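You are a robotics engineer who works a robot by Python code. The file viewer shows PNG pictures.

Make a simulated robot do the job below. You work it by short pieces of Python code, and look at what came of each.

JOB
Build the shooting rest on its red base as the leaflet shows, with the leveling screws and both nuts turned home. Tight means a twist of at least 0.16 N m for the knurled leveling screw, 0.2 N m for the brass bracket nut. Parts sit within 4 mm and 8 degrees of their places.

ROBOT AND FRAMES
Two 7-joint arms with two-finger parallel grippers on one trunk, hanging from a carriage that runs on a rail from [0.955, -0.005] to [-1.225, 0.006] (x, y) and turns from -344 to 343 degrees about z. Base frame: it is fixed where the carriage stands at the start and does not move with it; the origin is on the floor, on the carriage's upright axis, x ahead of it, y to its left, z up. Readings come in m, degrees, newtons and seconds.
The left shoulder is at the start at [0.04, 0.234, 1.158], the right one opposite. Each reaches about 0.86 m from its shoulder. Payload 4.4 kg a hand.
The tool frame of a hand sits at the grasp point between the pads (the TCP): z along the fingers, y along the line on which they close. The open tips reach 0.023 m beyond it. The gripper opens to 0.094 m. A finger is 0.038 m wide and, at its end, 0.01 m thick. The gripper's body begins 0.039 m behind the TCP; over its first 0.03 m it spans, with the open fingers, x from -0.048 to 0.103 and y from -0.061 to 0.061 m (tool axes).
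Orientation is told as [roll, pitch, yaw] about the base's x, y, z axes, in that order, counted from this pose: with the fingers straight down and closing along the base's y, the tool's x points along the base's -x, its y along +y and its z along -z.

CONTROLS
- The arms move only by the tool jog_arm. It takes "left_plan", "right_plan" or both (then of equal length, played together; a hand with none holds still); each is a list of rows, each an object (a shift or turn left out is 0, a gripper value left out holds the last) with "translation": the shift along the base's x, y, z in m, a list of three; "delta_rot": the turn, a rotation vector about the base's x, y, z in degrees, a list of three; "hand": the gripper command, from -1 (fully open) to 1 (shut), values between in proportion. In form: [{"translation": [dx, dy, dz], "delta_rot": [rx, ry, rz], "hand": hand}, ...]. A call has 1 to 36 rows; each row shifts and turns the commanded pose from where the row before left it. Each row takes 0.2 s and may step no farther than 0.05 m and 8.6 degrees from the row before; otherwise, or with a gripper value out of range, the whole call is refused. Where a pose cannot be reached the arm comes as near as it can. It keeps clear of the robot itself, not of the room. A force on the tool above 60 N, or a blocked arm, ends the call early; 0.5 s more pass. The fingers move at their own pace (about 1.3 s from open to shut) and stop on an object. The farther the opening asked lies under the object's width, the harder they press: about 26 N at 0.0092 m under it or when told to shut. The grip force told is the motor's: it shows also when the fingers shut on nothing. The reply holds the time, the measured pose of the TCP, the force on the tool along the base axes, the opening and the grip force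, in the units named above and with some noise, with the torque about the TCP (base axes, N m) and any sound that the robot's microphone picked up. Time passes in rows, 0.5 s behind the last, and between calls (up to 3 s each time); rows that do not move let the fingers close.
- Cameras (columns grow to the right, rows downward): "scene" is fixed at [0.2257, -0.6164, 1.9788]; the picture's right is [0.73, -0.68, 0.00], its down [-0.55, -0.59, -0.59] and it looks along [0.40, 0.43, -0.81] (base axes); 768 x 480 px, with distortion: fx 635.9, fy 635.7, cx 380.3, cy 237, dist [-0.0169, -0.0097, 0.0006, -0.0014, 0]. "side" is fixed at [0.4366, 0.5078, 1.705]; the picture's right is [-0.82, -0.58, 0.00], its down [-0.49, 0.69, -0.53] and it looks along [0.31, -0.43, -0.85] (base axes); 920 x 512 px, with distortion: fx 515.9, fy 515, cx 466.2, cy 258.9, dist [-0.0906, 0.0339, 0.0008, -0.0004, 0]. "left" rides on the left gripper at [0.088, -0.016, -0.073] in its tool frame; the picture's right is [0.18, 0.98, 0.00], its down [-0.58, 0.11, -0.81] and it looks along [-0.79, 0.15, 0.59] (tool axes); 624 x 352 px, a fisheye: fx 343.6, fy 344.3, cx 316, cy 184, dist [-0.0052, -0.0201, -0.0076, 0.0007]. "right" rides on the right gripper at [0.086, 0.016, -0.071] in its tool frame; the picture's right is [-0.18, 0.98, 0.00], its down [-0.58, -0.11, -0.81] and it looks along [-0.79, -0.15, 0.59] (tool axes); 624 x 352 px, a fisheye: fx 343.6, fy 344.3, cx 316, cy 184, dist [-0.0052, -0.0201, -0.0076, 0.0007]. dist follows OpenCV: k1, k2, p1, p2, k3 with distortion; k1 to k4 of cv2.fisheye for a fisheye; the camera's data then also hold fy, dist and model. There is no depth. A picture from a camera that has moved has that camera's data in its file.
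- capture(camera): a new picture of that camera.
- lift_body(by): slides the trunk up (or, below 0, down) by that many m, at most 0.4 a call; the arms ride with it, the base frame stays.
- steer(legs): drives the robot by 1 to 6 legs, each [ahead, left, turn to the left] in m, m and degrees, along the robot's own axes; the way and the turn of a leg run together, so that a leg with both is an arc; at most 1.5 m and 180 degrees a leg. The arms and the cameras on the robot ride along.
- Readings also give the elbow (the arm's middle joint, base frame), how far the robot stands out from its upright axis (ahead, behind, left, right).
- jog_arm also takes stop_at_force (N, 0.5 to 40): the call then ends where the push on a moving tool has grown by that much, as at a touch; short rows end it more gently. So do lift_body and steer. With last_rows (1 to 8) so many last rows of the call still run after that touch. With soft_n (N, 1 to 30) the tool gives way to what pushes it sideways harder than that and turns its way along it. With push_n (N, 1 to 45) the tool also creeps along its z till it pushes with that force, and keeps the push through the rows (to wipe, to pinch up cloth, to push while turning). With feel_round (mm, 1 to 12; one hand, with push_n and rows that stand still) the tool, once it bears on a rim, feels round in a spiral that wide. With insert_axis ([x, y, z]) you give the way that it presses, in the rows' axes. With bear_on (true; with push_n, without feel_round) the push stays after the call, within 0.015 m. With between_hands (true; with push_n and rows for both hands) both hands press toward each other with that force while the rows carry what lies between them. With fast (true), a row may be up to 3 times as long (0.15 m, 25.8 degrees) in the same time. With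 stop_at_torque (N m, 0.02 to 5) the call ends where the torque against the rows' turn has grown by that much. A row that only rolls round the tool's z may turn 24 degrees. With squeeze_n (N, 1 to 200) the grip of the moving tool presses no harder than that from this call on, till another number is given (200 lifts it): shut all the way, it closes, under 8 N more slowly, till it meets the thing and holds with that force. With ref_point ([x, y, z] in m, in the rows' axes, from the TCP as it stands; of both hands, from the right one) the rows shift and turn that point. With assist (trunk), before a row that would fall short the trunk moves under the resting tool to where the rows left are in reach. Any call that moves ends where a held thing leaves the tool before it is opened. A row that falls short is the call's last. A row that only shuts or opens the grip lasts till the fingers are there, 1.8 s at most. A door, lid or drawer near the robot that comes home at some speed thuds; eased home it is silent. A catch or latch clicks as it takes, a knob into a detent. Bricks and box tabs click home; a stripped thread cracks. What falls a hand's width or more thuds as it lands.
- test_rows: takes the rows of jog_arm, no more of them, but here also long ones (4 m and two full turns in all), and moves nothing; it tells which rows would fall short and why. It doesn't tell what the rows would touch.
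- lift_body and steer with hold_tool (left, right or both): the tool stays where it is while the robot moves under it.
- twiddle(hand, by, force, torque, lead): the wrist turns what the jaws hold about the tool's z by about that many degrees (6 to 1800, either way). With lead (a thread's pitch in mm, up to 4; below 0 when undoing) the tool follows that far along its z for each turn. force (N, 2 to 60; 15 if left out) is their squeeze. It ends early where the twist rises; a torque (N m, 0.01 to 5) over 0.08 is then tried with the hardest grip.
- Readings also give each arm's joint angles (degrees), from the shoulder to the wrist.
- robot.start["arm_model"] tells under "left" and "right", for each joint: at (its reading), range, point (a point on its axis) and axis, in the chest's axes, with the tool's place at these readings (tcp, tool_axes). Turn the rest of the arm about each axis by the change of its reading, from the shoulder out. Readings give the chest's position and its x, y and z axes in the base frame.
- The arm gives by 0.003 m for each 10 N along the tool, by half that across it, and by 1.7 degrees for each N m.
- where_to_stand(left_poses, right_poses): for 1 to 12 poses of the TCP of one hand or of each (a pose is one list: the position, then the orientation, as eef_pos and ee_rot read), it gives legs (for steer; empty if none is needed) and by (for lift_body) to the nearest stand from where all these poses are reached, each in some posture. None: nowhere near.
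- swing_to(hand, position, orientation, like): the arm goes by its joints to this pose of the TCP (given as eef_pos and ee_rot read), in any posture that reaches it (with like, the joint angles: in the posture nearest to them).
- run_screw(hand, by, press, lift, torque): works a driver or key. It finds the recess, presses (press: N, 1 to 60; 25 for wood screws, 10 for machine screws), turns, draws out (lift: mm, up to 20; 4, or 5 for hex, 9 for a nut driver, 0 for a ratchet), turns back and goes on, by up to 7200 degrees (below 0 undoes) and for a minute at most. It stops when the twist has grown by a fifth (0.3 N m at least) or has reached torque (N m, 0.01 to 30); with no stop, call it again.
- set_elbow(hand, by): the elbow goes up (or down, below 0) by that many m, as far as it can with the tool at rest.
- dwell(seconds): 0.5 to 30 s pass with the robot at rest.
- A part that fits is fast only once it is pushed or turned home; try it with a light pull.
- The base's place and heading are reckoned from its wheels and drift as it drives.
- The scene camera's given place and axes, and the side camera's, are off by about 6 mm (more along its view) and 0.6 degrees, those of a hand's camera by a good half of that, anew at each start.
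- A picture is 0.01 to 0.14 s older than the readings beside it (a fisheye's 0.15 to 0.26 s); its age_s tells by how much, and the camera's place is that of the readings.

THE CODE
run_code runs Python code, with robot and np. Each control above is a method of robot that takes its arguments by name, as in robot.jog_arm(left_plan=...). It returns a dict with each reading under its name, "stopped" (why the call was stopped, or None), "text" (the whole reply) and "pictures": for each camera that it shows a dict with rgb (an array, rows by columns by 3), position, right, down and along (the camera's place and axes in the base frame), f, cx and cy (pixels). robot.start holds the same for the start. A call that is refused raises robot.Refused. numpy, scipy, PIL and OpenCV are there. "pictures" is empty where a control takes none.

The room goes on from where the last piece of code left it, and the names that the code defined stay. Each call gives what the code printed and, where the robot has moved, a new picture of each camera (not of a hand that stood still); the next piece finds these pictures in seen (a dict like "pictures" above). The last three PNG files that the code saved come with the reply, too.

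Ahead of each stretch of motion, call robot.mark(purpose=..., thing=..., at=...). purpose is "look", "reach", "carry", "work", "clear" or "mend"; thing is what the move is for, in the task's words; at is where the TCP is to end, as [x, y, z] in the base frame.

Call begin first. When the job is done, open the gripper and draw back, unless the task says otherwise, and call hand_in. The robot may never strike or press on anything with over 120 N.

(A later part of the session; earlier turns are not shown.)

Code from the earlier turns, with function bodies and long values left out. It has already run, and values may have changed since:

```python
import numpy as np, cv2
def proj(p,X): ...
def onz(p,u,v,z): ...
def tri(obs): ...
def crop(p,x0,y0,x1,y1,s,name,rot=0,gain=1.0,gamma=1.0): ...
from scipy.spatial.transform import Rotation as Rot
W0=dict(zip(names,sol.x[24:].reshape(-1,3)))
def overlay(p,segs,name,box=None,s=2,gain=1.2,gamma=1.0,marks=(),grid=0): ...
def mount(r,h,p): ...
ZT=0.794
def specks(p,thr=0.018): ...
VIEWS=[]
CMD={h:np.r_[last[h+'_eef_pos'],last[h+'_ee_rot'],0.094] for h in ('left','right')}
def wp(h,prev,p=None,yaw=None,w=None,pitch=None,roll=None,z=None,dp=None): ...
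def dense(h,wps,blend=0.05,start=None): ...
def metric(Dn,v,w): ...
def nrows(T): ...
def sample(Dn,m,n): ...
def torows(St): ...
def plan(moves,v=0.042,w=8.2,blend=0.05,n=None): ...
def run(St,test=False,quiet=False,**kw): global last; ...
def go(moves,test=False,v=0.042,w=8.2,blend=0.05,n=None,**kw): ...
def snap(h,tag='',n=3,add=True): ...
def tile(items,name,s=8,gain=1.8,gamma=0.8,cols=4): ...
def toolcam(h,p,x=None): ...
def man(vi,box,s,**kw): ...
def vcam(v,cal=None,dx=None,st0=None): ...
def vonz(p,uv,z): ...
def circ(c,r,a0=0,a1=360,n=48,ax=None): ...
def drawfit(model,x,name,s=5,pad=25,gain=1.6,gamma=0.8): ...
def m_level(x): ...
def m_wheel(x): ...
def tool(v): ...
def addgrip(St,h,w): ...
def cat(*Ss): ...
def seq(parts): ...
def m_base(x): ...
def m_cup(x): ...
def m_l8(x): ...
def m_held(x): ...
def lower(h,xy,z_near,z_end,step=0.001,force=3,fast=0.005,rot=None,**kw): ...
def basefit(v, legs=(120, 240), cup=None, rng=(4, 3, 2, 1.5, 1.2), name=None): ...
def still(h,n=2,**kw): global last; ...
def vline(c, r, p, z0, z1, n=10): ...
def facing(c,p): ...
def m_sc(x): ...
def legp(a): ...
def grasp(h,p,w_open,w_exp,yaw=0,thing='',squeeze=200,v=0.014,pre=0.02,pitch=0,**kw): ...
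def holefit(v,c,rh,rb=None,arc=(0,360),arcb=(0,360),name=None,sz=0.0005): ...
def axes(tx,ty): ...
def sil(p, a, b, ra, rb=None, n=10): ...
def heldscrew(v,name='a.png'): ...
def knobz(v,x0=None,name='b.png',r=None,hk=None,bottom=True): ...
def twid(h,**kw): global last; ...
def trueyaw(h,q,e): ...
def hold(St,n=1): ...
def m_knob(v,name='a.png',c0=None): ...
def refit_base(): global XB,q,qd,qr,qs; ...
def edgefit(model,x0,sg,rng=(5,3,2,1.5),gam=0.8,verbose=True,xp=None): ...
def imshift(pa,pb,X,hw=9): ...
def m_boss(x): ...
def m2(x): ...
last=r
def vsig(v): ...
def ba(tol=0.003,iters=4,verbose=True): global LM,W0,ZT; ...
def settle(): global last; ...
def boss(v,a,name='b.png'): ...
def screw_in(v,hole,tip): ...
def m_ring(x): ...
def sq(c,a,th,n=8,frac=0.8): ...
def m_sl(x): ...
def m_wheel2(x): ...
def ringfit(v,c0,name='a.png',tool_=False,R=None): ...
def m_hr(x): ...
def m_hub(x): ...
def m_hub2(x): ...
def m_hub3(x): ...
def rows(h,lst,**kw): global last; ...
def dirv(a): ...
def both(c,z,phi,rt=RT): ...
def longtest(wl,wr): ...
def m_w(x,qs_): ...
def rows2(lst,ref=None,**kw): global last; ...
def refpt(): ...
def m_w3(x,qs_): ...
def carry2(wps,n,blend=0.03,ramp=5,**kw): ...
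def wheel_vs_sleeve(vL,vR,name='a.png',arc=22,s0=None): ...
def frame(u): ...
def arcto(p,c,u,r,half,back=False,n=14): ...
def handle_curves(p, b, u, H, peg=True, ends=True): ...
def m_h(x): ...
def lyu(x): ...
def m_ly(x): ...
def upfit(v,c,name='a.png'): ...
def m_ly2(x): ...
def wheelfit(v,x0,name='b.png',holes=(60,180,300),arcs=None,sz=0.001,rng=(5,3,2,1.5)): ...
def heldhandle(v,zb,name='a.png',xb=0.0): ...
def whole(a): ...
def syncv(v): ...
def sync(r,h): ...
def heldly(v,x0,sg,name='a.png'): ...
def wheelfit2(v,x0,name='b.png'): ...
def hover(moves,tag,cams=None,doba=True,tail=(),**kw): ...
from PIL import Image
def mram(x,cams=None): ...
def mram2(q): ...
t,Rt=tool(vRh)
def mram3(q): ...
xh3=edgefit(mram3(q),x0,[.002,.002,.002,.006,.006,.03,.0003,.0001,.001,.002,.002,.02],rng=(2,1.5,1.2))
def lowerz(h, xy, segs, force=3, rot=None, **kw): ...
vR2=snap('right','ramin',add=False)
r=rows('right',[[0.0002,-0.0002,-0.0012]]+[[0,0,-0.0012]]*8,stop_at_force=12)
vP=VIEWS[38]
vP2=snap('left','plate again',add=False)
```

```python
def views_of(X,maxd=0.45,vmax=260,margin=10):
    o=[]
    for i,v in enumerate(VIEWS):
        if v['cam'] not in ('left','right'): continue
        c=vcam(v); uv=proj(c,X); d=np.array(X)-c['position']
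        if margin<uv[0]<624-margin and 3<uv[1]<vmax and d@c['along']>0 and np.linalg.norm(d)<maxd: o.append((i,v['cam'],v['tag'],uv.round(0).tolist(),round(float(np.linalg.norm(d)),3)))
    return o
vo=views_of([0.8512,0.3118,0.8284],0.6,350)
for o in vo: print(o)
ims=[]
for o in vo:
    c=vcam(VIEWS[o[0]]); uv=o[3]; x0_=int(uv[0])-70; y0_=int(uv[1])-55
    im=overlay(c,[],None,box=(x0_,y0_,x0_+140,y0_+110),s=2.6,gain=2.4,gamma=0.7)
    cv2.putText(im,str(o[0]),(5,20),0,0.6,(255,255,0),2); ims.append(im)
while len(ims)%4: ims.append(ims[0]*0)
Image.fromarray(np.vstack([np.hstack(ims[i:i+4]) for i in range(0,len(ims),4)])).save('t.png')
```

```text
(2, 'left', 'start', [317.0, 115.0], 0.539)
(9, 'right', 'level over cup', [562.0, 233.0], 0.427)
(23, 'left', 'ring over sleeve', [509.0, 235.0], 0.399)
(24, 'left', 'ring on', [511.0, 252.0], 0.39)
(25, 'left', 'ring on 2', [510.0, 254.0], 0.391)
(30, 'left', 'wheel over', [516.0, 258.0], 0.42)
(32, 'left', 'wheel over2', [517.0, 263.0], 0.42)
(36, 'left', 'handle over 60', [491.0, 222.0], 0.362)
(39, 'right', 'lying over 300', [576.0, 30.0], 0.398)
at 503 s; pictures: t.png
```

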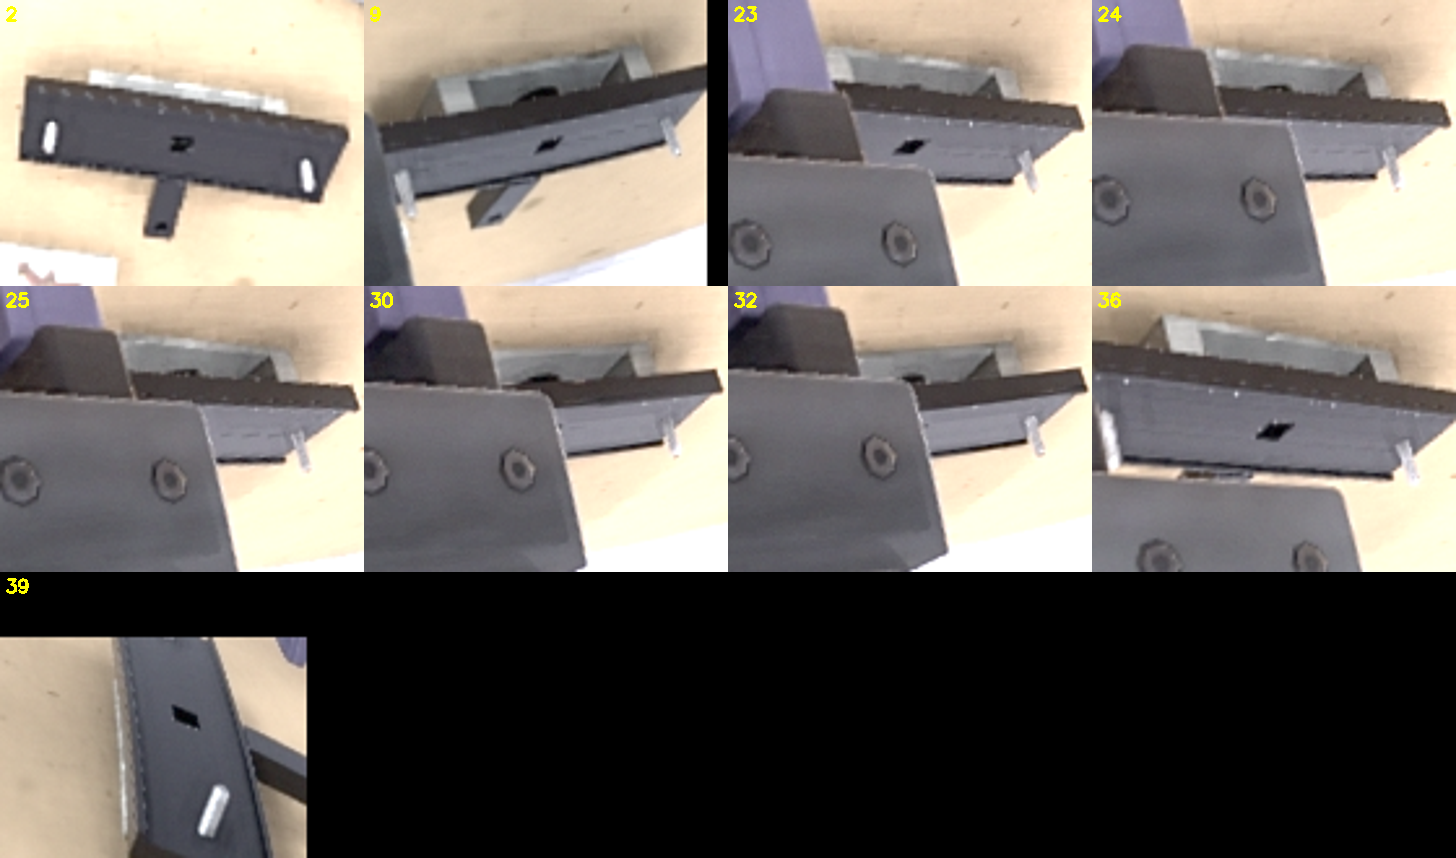

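```python
C38=vcam(VIEWS[38]); C9=vcam(VIEWS[9]); C36=vcam(VIEWS[36]); C39=vcam(VIEWS[39]); C2=vcam(VIEWS[2]); CS=vcam(VIEWS[4]); CD=vcam(VIEWS[5])
def boxe(c,th,x0,x1,y0,y1,z0,z1):
    R=Rot.from_rotvec([0,0,th]).as_matrix(); o=[]
    P=lambda a,b,z: R@np.array([a,b,0])+[c[0],c[1],z]
    for z in (z0,z1):
        for a,b in (((x0,y0),(x1,y0)),((x1,y0),(x1,y1)),((x1,y1),(x0,y1)),((x0,y1),(x0,y0))): o.append(np.linspace(P(*a,z),P(*b,z),12))
    for a in ((x0,y0),(x1,y0),(x1,y1),(x0,y1)): o.append(np.linspace(P(*a,z0),P(*a,z1),3))
    return o
def mpl(x):
    cx,cy,th,hw,hl,zb,zr,zt=x
    R=Rot.from_rotvec([0,0,th]).as_matrix(); P=lambda a,b,z: R@np.array([a,b,0])+[cx,cy,z]
    L=lambda a,b,n=20: np.linspace(P(*a),P(*b),n)
    o=[(C38,L((hw,0.02,zr),(hw,hl*.97,zr))),(C38,L((-hw,0.012,zr),(-hw,hl*.97,zr))),(C38,L((-hw*.8,hl,zt),(-0.008,hl,zt),8)),(C38,L((hw*.8,hl,zt),(0.008,hl,zt),8))]
    o+=[(C9,L((-hw,0.06,zb),(-hw,hl*.9,zb),10)),(C9,L((-hw,-0.06,zb),(-hw,-hl*.9,zb),10)),(C9,L((-hw,-0.04,zb),(-hw,0.04,zb),10)),(C9,L((-hw,-0.08,zr),(-hw,0.08,zr))),(C9,L((hw,0.02,zr),(hw,0.07,zr)))]
    o+=[(C36,L((-hw,-0.09,zb),(-hw,0.08,zb))),(C36,L((-hw,-0.09,zr),(-hw,0.08,zr))),(C36,L((hw,-0.085,zr),(hw,-0.02,zr)))]
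    o+=[(CS,L((-hw,-hl*.95,zb),(-hw,-0.06,zb),8)),(CS,L((-hw*.9,-hl,zb),(hw*.9,-hl,zb),8)),(CS,L((hw,-hl*.9,zr),(hw,-0.02,zr),10)),(CS,L((hw,hl*.9,zr),(hw,0.02,zr),10)),(CS,L((-hw*.7,hl,zt),(-0.008,hl,zt),6))]
    o+=[(CD,L((-hw*.7,-hl,zt),(hw*.7,-hl,zt),10)),(CD,L((hw,-hl*.95,zr),(hw,-0.05,zr),10))]
    o+=[(C39,L((hw,-0.07,zr),(hw,-0.03,zr),10)),(C39,L((hw,0.02,zr),(hw,0.06,zr),10))]
    return o
xp=edgefit(mpl,[0.8515,0.3113,-0.007,0.028,0.097,0.820,0.832,0.8284],[.002,.002,.02,.004,.004,.004,.004,.001],rng=(5,3,2,1.5))
print(np.degrees(xp[2]))
bx=boxe(xp[:2],xp[2],-xp[3],xp[3],-xp[4],xp[4],xp[5],xp[6])
a=overlay(C38,bx,None,box=(130,0,430,180),s=4,gain=2.6,gamma=0.7); Image.fromarray(a).save('a.png')
a=overlay(C9,bx,None,box=(490,185,624,275),s=9,gain=2.6,gamma=0.7); Image.fromarray(a).save('b.png')
a=overlay(C36,bx,None,box=(400,165,580,250),s=8,gain=2.6,gamma=0.7); Image.fromarray(a).save('c.png')
```

```text
fit [ 0.8515  0.3113 -0.0067  0.0288  0.097   0.8196  0.832   0.8283] +- [0.06 0.39 1.06 0.04 0.58 0.11 0.08 0.85] medres 0.24 n 267
-0.381606047180362
at 503 s; pictures: a.png, b.png, c.png
```

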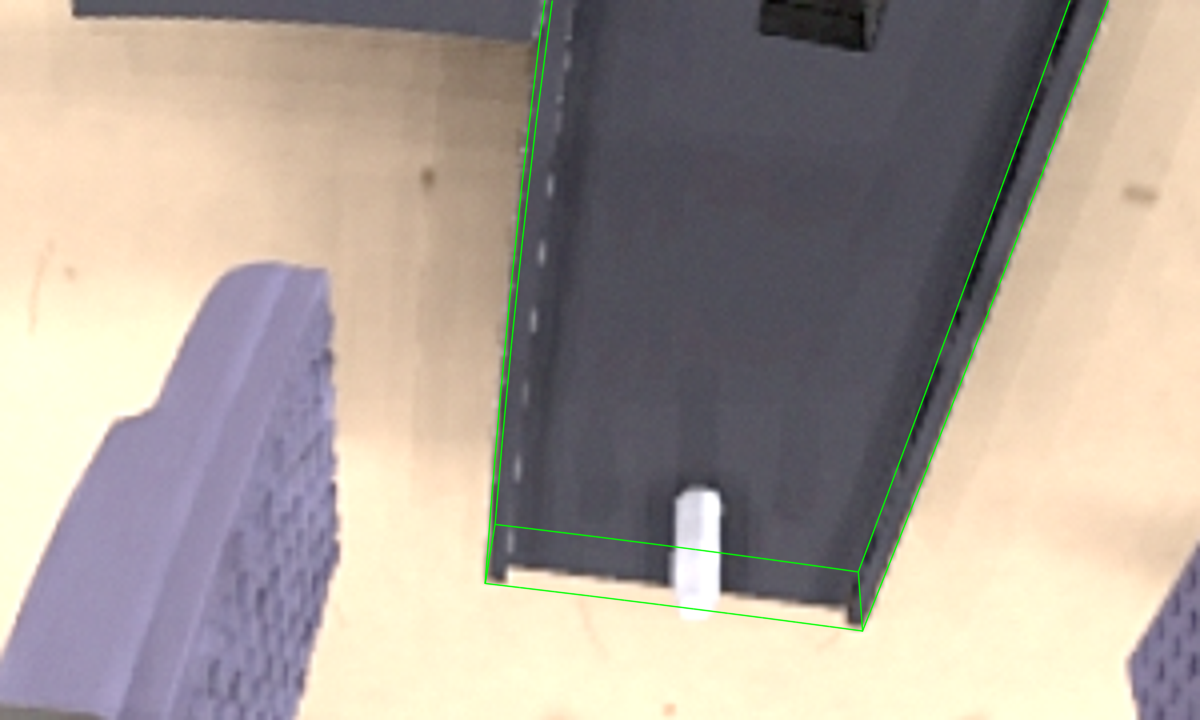

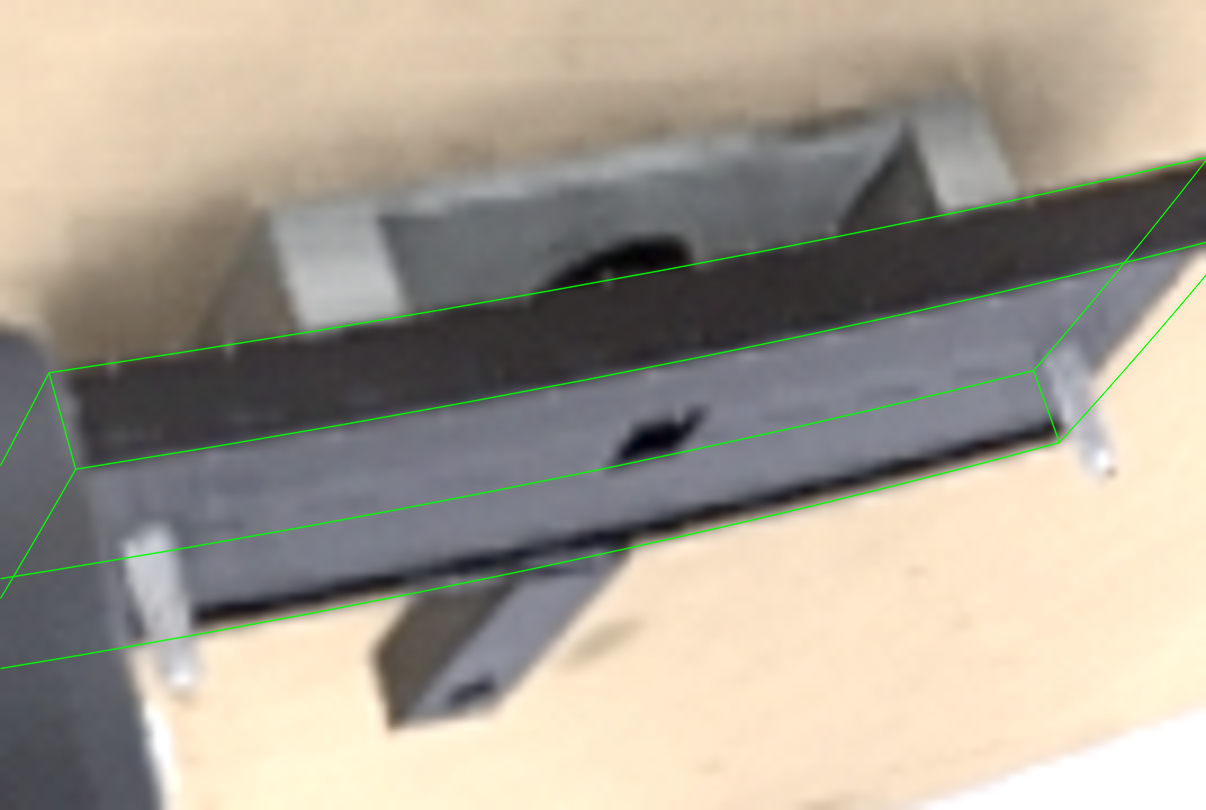

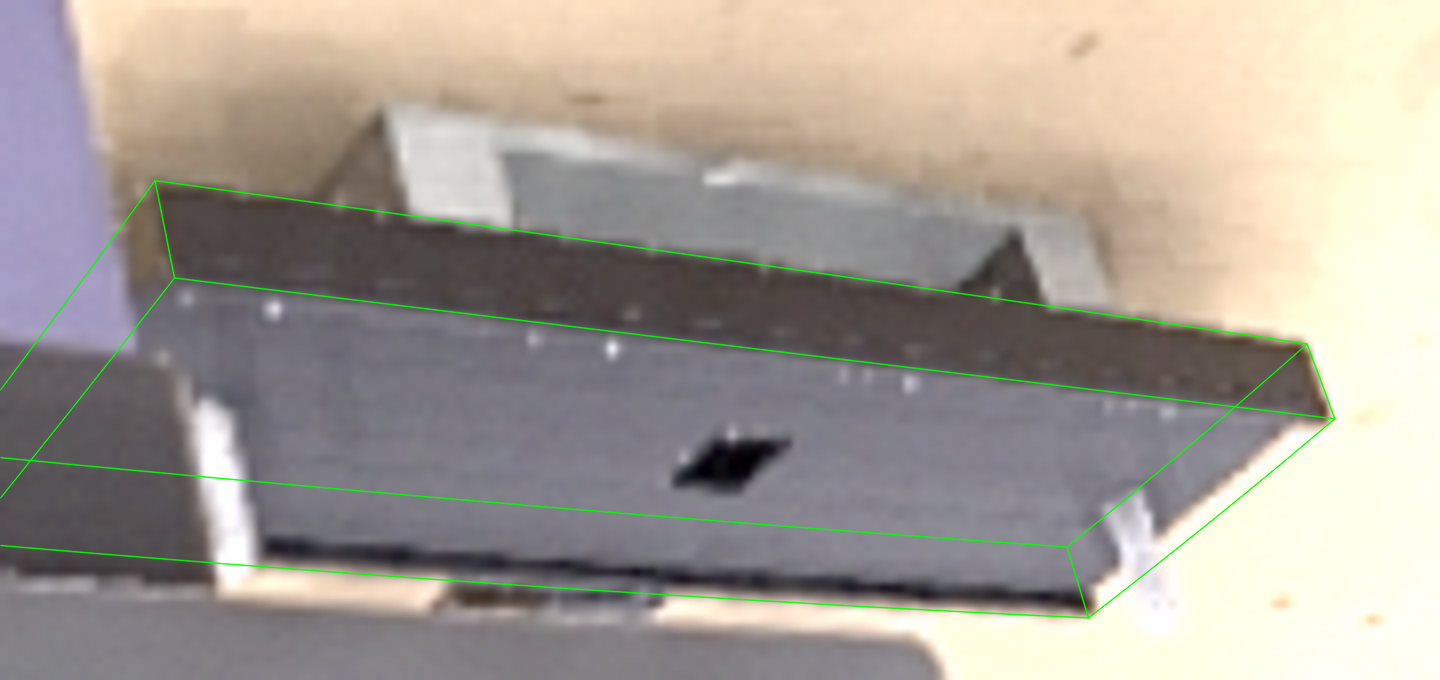

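```python
def cp(X,Y,x0,y0,s): return (X+0.5)/s+x0-0.5,(Y+0.5)/s+y0-0.5
for nm,(X,Y),z in [('sFL',(385,105),ZT),('sFR',(1085,218),ZT),('in L',(500,152),ZT+0.003),('in R',(1018,230),ZT+0.003)]:
    print(nm,onz(C36,*cp(X,Y,400,165,8),z).round(4))
for nm,(X,Y),z in [('sFL',(270,210),ZT),('sFR',(962,90),ZT),('in L',(378,215),ZT+0.003),('in R',(908,120),ZT+0.003),('armend top L',(392,727),0.8325),('armend top R',(495,708),0.8325)]:
    print(nm,onz(C9,*cp(X,Y,490,185,9),z).round(4))
print('tri',tri([(C36,*cp(385,105,400,165,8)),(C9,*cp(270,210,490,185,9)),(CS,*cp(225,435,270,100,9))]))
print('arm edge',onz(C38,*cp(75,17,130,0,4),0.8325).round(4),onz(C38,*cp(530,42,130,0,4),0.8325).round(4))
print('hole far corners',onz(C38,*cp(760,35,130,0,4),0.8283).round(4),onz(C38,*cp(872,51,130,0,4),0.8283).round(4))
for z in (0.804,0.806,0.808,0.810):
    print(z,[onz(C9,*cp(X,Y,490,185,9),z).round(4).tolist() for X,Y in [(535,295),(600,252),(650,238),(692,250)]])
ov=[circ([0.8515,0.3113,0.8076],0.015)]+boxe(xp[:2],xp[2],-0.024,0.024,-0.058,0.058,ZT,0.8196)
a=overlay(C9,ov,None,box=(490,185,624,275),s=9,gain=2.6,gamma=0.7); Image.fromarray(a).save('b.png')
```

```text
sFL [0.828  0.2521 0.7993]
sFR [0.8283 0.3726 0.7993]
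in L [0.8298 0.2688 0.8023]
in R [0.8295 0.3581 0.8023]
sFL [0.8291 0.253  0.7993]
sFR [0.8286 0.3697 0.7993]
in L [0.8291 0.2678 0.8023]
in R [0.8284 0.3572 0.8023]
armend top L [0.9325 0.3015 0.8325]
armend top R [0.9342 0.3213 0.8325]
tri (array([0.79542337, 0.25856195, 0.83945669]), [array([35.2, 16.6]), array([26.2, 15.9]), array([17.2, 21. ])])
arm edge [0.9331 0.3205 0.8325] [0.8812 0.3207 0.8325]
hole far corners [0.857  0.3179 0.8283] [0.8447 0.3174 0.8283]
0.804 [[0.8548, 0.3025, 0.804], [0.8458, 0.3095, 0.804], [0.8445, 0.3174, 0.804], [0.8502, 0.3277, 0.804]]
0.806 [[0.8508, 0.3, 0.806], [0.8419, 0.3068, 0.806], [0.8405, 0.3147, 0.806], [0.8462, 0.3248, 0.806]]
0.808 [[0.8467, 0.2974, 0.808], [0.8379, 0.3042, 0.808], [0.8366, 0.3119, 0.808], [0.8422, 0.3219, 0.808]]
0.81 [[0.8426, 0.2948, 0.81], [0.834, 0.3015, 0.81], [0.8326, 0.3092, 0.81], [0.8382, 0.3191, 0.81]]
at 503 s; pictures: b.png
```

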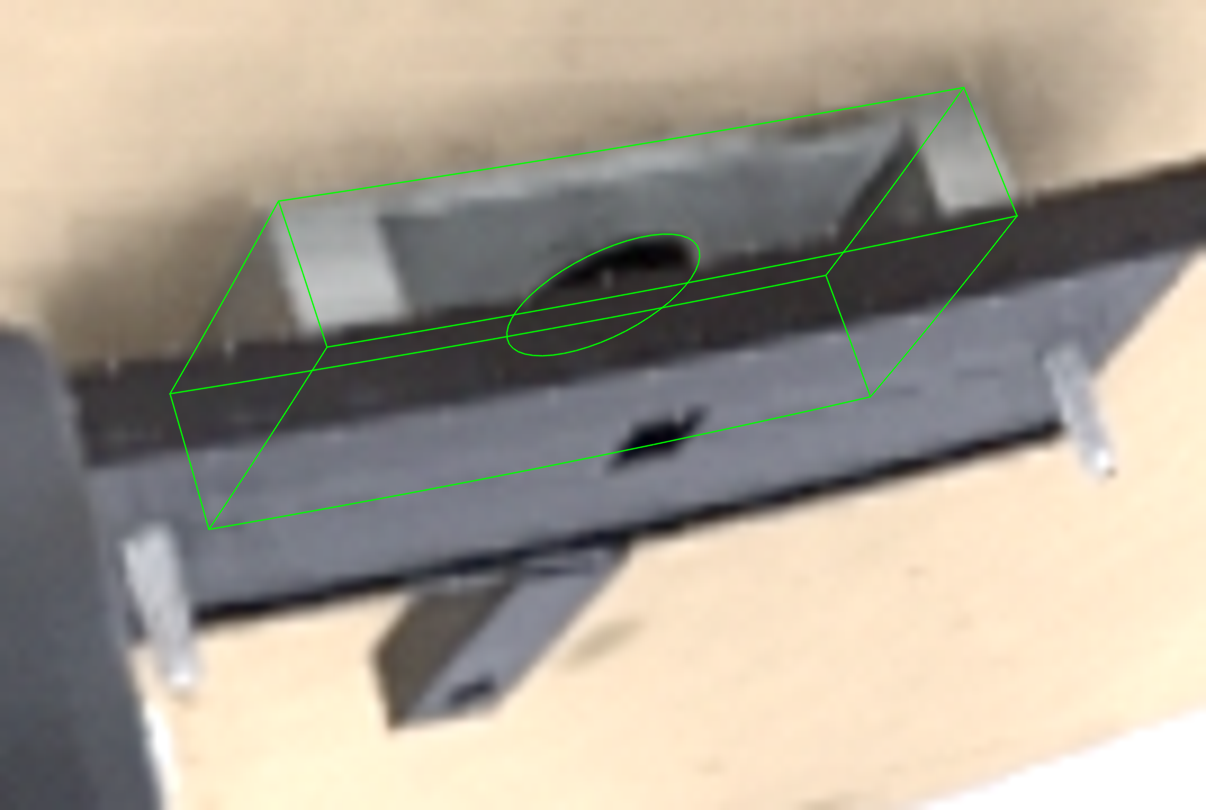

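```python
vR3=snap('right','ram seated'); ba(0.003,iters=2,verbose=False); ba(0.002,iters=3,verbose=False); syncv(vR3)
t3,R3=tool(vR3)
relc=Rt.T@(xh3[:3]-t); relu=Rt.T@axes(xh3[3],xh3[4])[:,2]
cc=t3+R3@relc; uu=R3@relu; print('collar top',cc.round(4),'tenon top',(cc+uu*0.0537).round(4),'axis',uu.round(4))
for X in ([0.7143,0.3695,0.804],[0.5942,0.2791,0.804],[0.63,0.37,0.82]):
    print(views_of(X,0.6,300))
crop(VIEWS[4]['p'],195,135,285,235,10,'s1.png',gain=2.0,gamma=0.8)
crop(VIEWS[5]['p'],345,360,495,460,8,'s2.png',gain=2.0,gamma=0.8)
crop(robot.capture(camera='side')['pictures']['side'],345,360,495,460,8,'s3.png',gain=2.0,gamma=0.8)
```

```text
tool right [0.6821 0.0688 0.9326] [ -0.    -0.1  -89.75] vs cmd [ 0.3 -0.4 -0.9] vs read [ 0.3 -0.4 -0.9]
collar top [0.6823 0.0694 0.8729] tenon top [0.6821 0.0693 0.9266] axis [-0.003  -0.0014  1.    ]
[(2, 'left', 'start', [377.0, 40.0], 0.493), (16, 'right', 'screw L tight', [145.0, 231.0], 0.319), (23, 'left', 'ring over sleeve', [609.0, 148.0], 0.386), (30, 'left', 'wheel over', [606.0, 166.0], 0.383), (31, 'right', 'wheel over', [57.0, 191.0], 0.402), (32, 'left', 'wheel over2', [609.0, 172.0], 0.381), (33, 'right', 'wheel over2', [53.0, 195.0], 0.399), (36, 'left', 'handle over 60', [600.0, 125.0], 0.35), (38, 'left', 'plate hover', [505.0, 113.0], 0.254)]
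[(16, 'right', 'screw L tight', [303.0, 204.0], 0.241), (17, 'right', 'screw L tight2', [132.0, 115.0], 0.203), (20, 'right', 'screw F tight', [38.0, 203.0], 0.374), (30, 'left', 'wheel over', [609.0, 49.0], 0.269), (31, 'right', 'wheel over', [179.0, 236.0], 0.387), (32, 'left', 'wheel over2', [614.0, 56.0], 0.266), (33, 'right', 'wheel over2', [176.0, 240.0], 0.384), (39, 'right', 'lying over 300', [346.0, 9.0], 0.406)]
[(16, 'right', 'screw L tight', [234.0, 265.0], 0.307), (31, 'right', 'wheel over', [104.0, 243.0], 0.428), (33, 'right', 'wheel over2', [101.0, 247.0], 0.426), (38, 'left', 'plate hover', [582.0, 150.0], 0.305)]
at 503 s; pictures: s1.png, s2.png, s3.png
```

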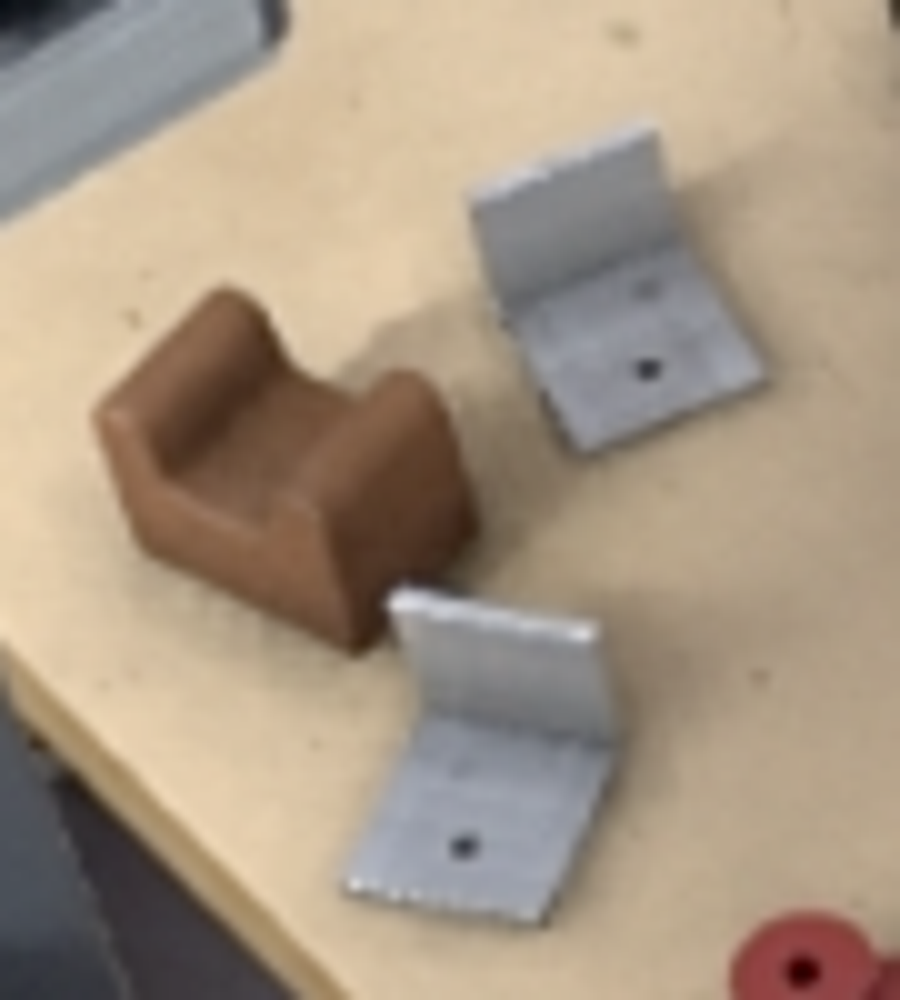

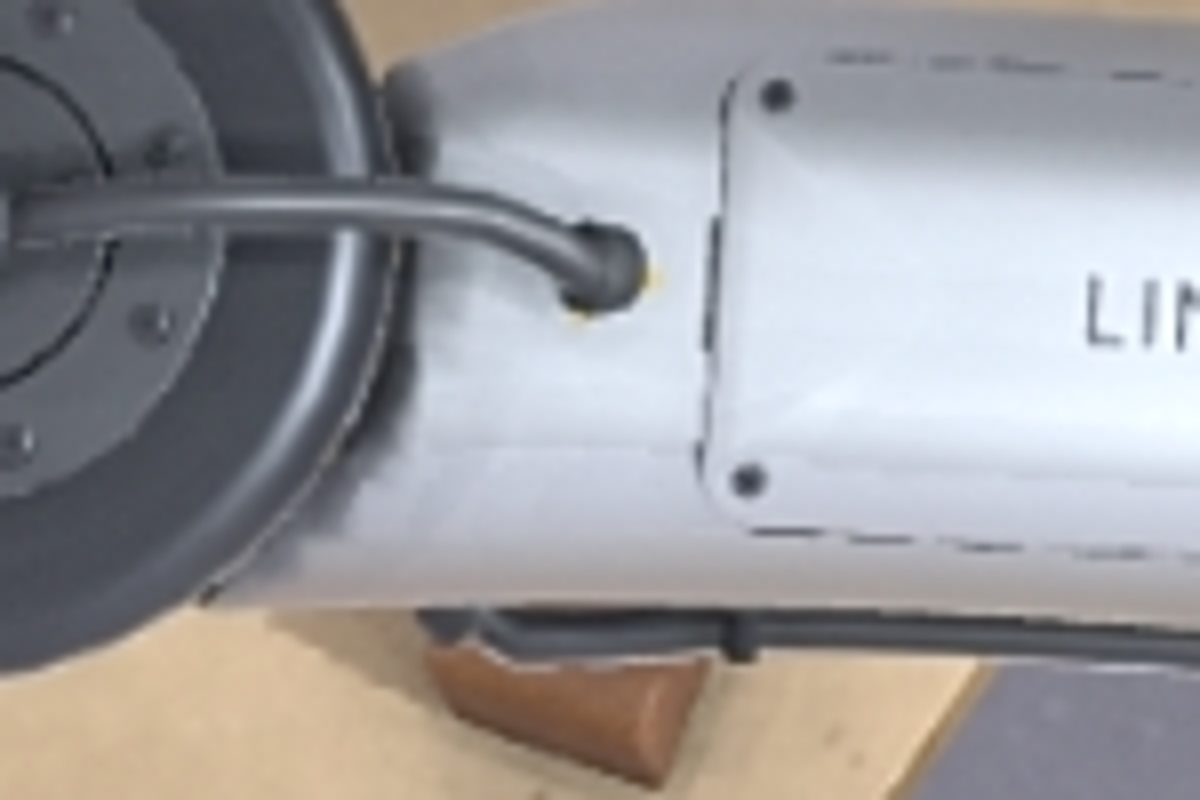

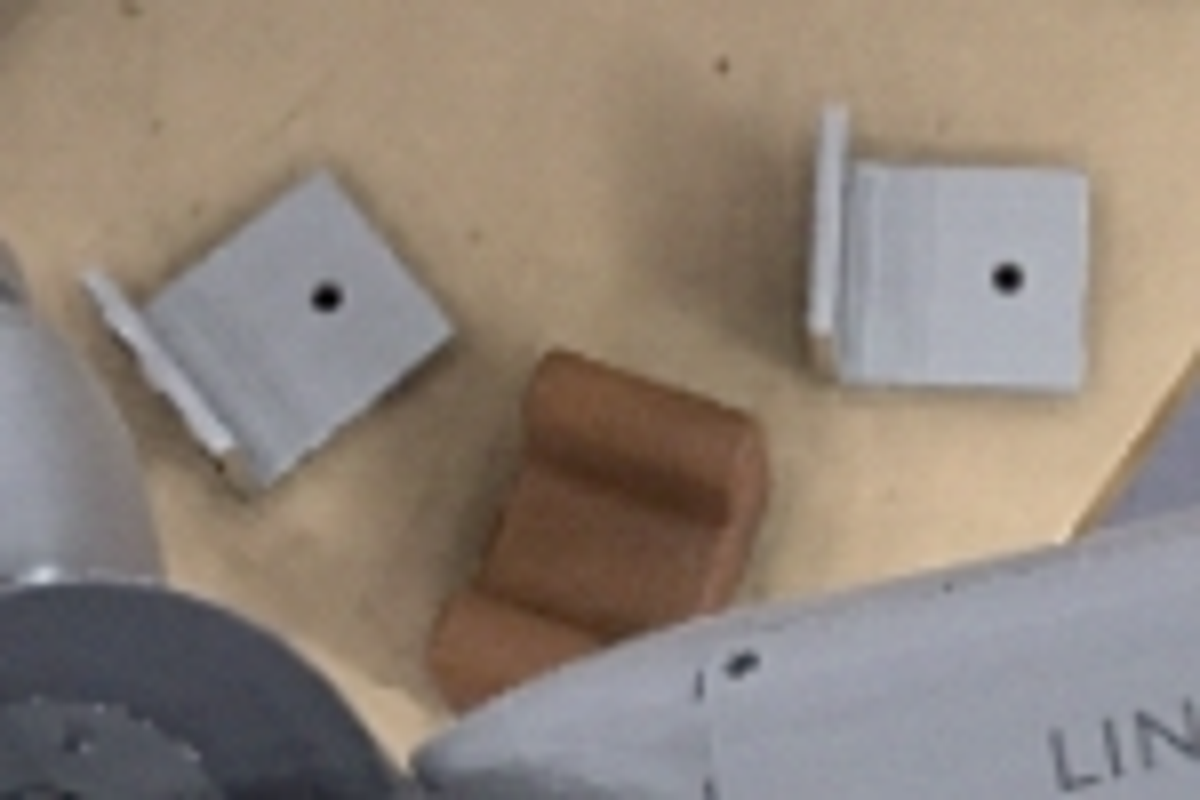

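```python
TEN=np.array([0.6822,0.0696,0.9267])
w1=W0['washer1']
robot.mark(purpose='clear',thing='ram',at=[float(w1[0]),float(w1[1]),0.87])
St=seq([('grip','right',0.026),({'right':[dict(z=0.985,w=0.034),dict(p=[0.69,-0.12,0.975]),dict(p=[w1[0],w1[1],0.90]),dict(z=0.868)]},dict(blend=0.03))])
r=run(St)
ok=grasp('left',[0.8517,0.342,0.834],0.072,0.0576,yaw=89.6,thing='top plate',v=0.016,pre=0.03)
settle(); vPg=snap('left','plate grip'); vW1=snap('right','washer1 hover'); ba(0.003,iters=2,verbose=False); ba(0.002,iters=3,verbose=False); syncv(vPg); syncv(vW1)
crop(vPg['p'],100,0,560,260,3,'c.png',gain=2.2,gamma=0.7)
```

```text
t 507.3 stopped: None
  right [0.6984, -0.39, 0.8691] [-0.2, 0.0, -89.8] F [0.4, -0.2, 0.4] M [-0.01, -0.01, -0.01] w 0.0338 gf 0.0 q [91.2, 72.5, -113.5, 116.5, -99.9, 70.0, -44.9]
   right joints allow a turn about the tool's z of: [210.0, -120.0]
   err right [-1.   1.1  1.1]
t 510.1 stopped: None
  left [0.8511, 0.3426, 0.8339] [-0.1, -0.1, 89.5] F [0.8, 0.8, 0.0] M [-0.05, 0.13, 0.0] w 0.058 gf 25.5 q [74.9, 50.8, -93.1, 85.0, -98.5, 74.3, -54.5]
   left joints allow a turn about the tool's z of: [110.0, -230.0]
   err left [-0.6  0.6 -0.1]
grasp ok True
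tool left [0.8527 0.3421 0.835 ] [-0.05 -0.06 89.48] vs cmd [1.  0.1 1. ] vs read [ 1.6 -0.5  1.1]
tool right [ 0.6979 -0.3907  0.8694] [ -0.03  -0.08 -89.78] vs cmd [-1.5  0.4  1.4] vs read [-0.1 -0.4 -0.6]
at 511 s; pictures: scene, right, left, side, c.png
```

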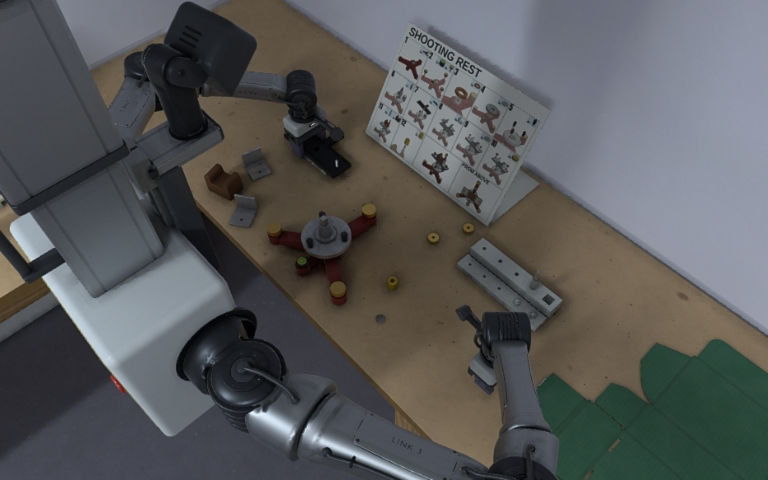

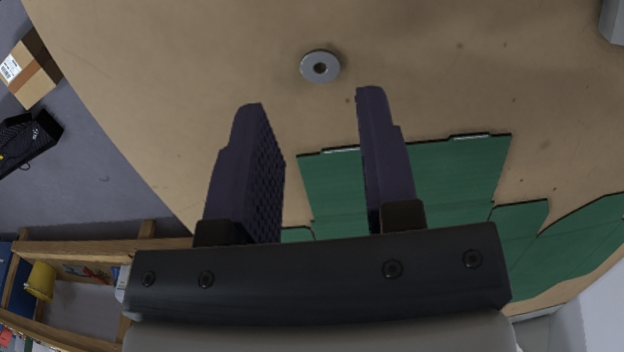

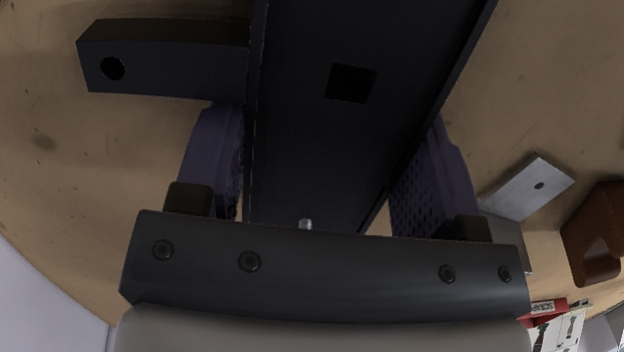

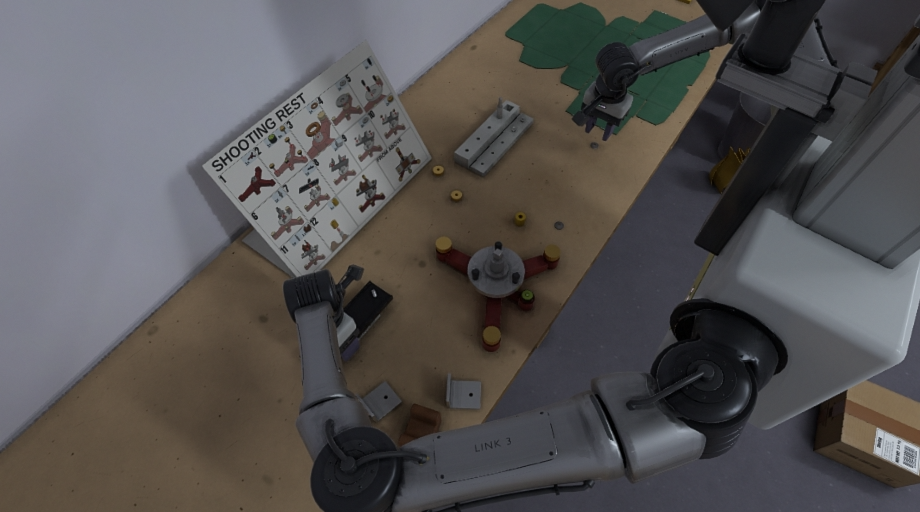

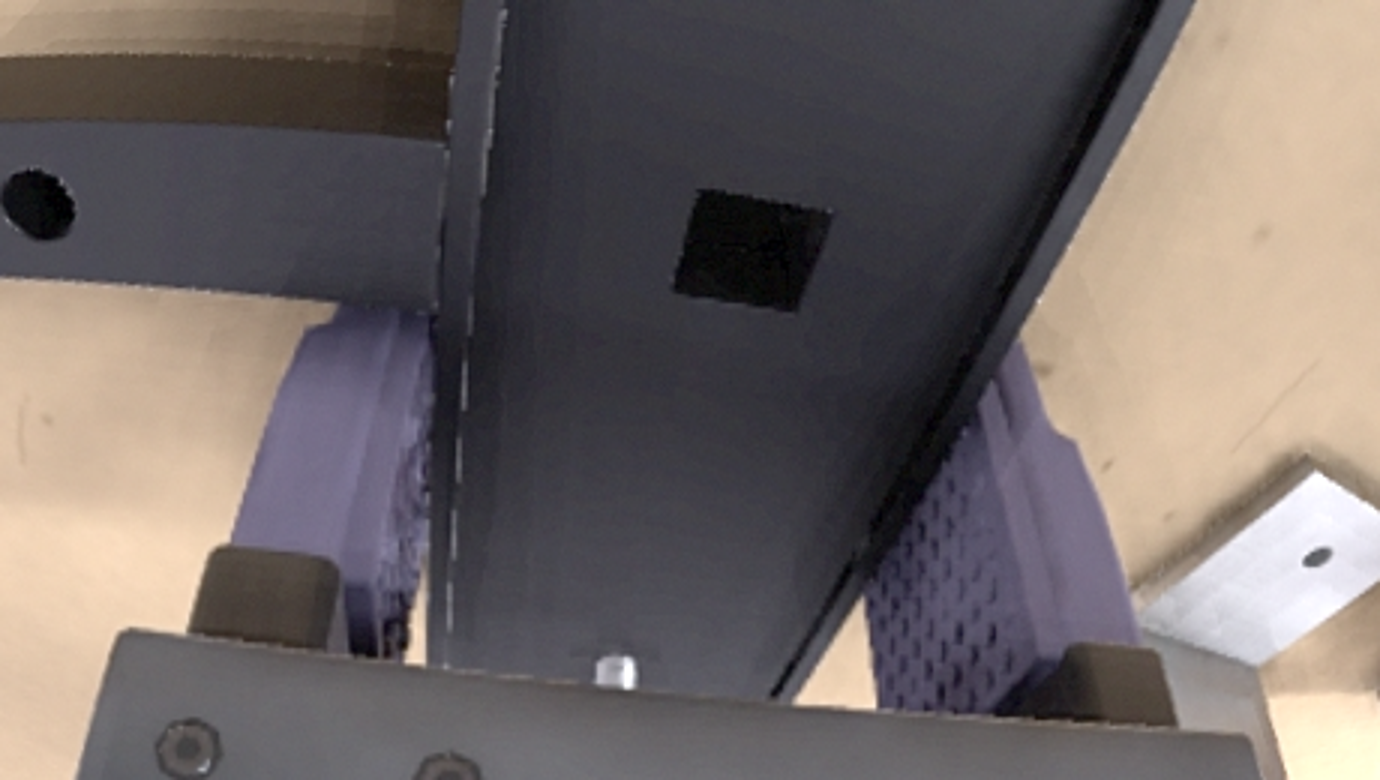

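```python
def mplate(q):
    def m(x):
        cx,cy,cz,tx,ty,th,hw,a,px,dzr=x
        R=axes(tx,ty)@Rot.from_rotvec([0,0,th]).as_matrix(); c=np.array([cx,cy,cz]); T=lambda P: np.array(P)@R.T+c
        o=[(q,T(s)) for s in sq([0,0,0],a,0,n=12)]
        o.append((q,T(circ([px,0,dzr],0.0043))))
        o.append((q,T(np.linspace([-hw,-0.028,dzr],[-hw,0.002,dzr],20))))
        o.append((q,T(np.linspace([0.045,0.01,dzr],[0.078,0.01,dzr],20))))
        o.append((q,T(np.linspace([0.035,-0.01,dzr],[0.078,-0.01,dzr],20))))
        o.append((q,T(np.linspace([-hw,0.06,dzr],[-hw,0.085,dzr],8))))
        return o
    return m
qP=vcam(vPg)
xP0=edgefit(mplate(qP),[0.8522,0.3113,0.8283,0,0,-0.008,0.0288,0.0063,0.0705,0.0037],[.002,.002,.0005,.002,.002,.02,.0005,.0005,.002,.001],rng=(5,3,2,1.5))
drawfit(mplate(qP),xP0,'fit.png',s=3,gain=2.4,gamma=0.7)
robot.mark(purpose='carry',thing='top plate',at=[0.6822,0.1004,0.9335])
r=go({'left':[dict(dp=[0,0,0.025])]},v=0.01)
settle(); print(last['left_contact_force'],last['left_moment'])
vPl=snap('left','plate lifted',add=False)
d=np.abs(vPl['p']['rgb'].astype(float)-vPg['p']['rgb']).mean(2)
Image.fromarray(np.clip(d*6,0,255).astype(np.uint8)).resize((1248,704)).save('d.png')
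```

```text
fit [ 0.8515  0.3121  0.8277 -0.0026 -0.0009 -0.0073  0.0286  0.0066  0.0714  0.0038] +- [0.08 0.2  0.27 1.73 1.74 1.42 0.14 0.03 0.22 0.15] medres 0.24 n 164
t 512.0 stopped: None
  left [0.8513, 0.3432, 0.8574] [-0.1, -0.2, 89.5] F [1.0, -0.6, -4.1] M [0.14, 0.02, 0.01] w 0.058 gf 26.0 q [76.8, 51.7, -92.3, 86.8, -97.8, 77.0, -54.0]
   left joints allow a turn about the tool's z of: [110.0, -220.0]
   err left [-1.4  1.1 -2.6]
[0.5, -0.7, -4.4] [0.15, 0.03, -0.01]
at 513 s; pictures: scene, left, side, fit.png, d.png
```

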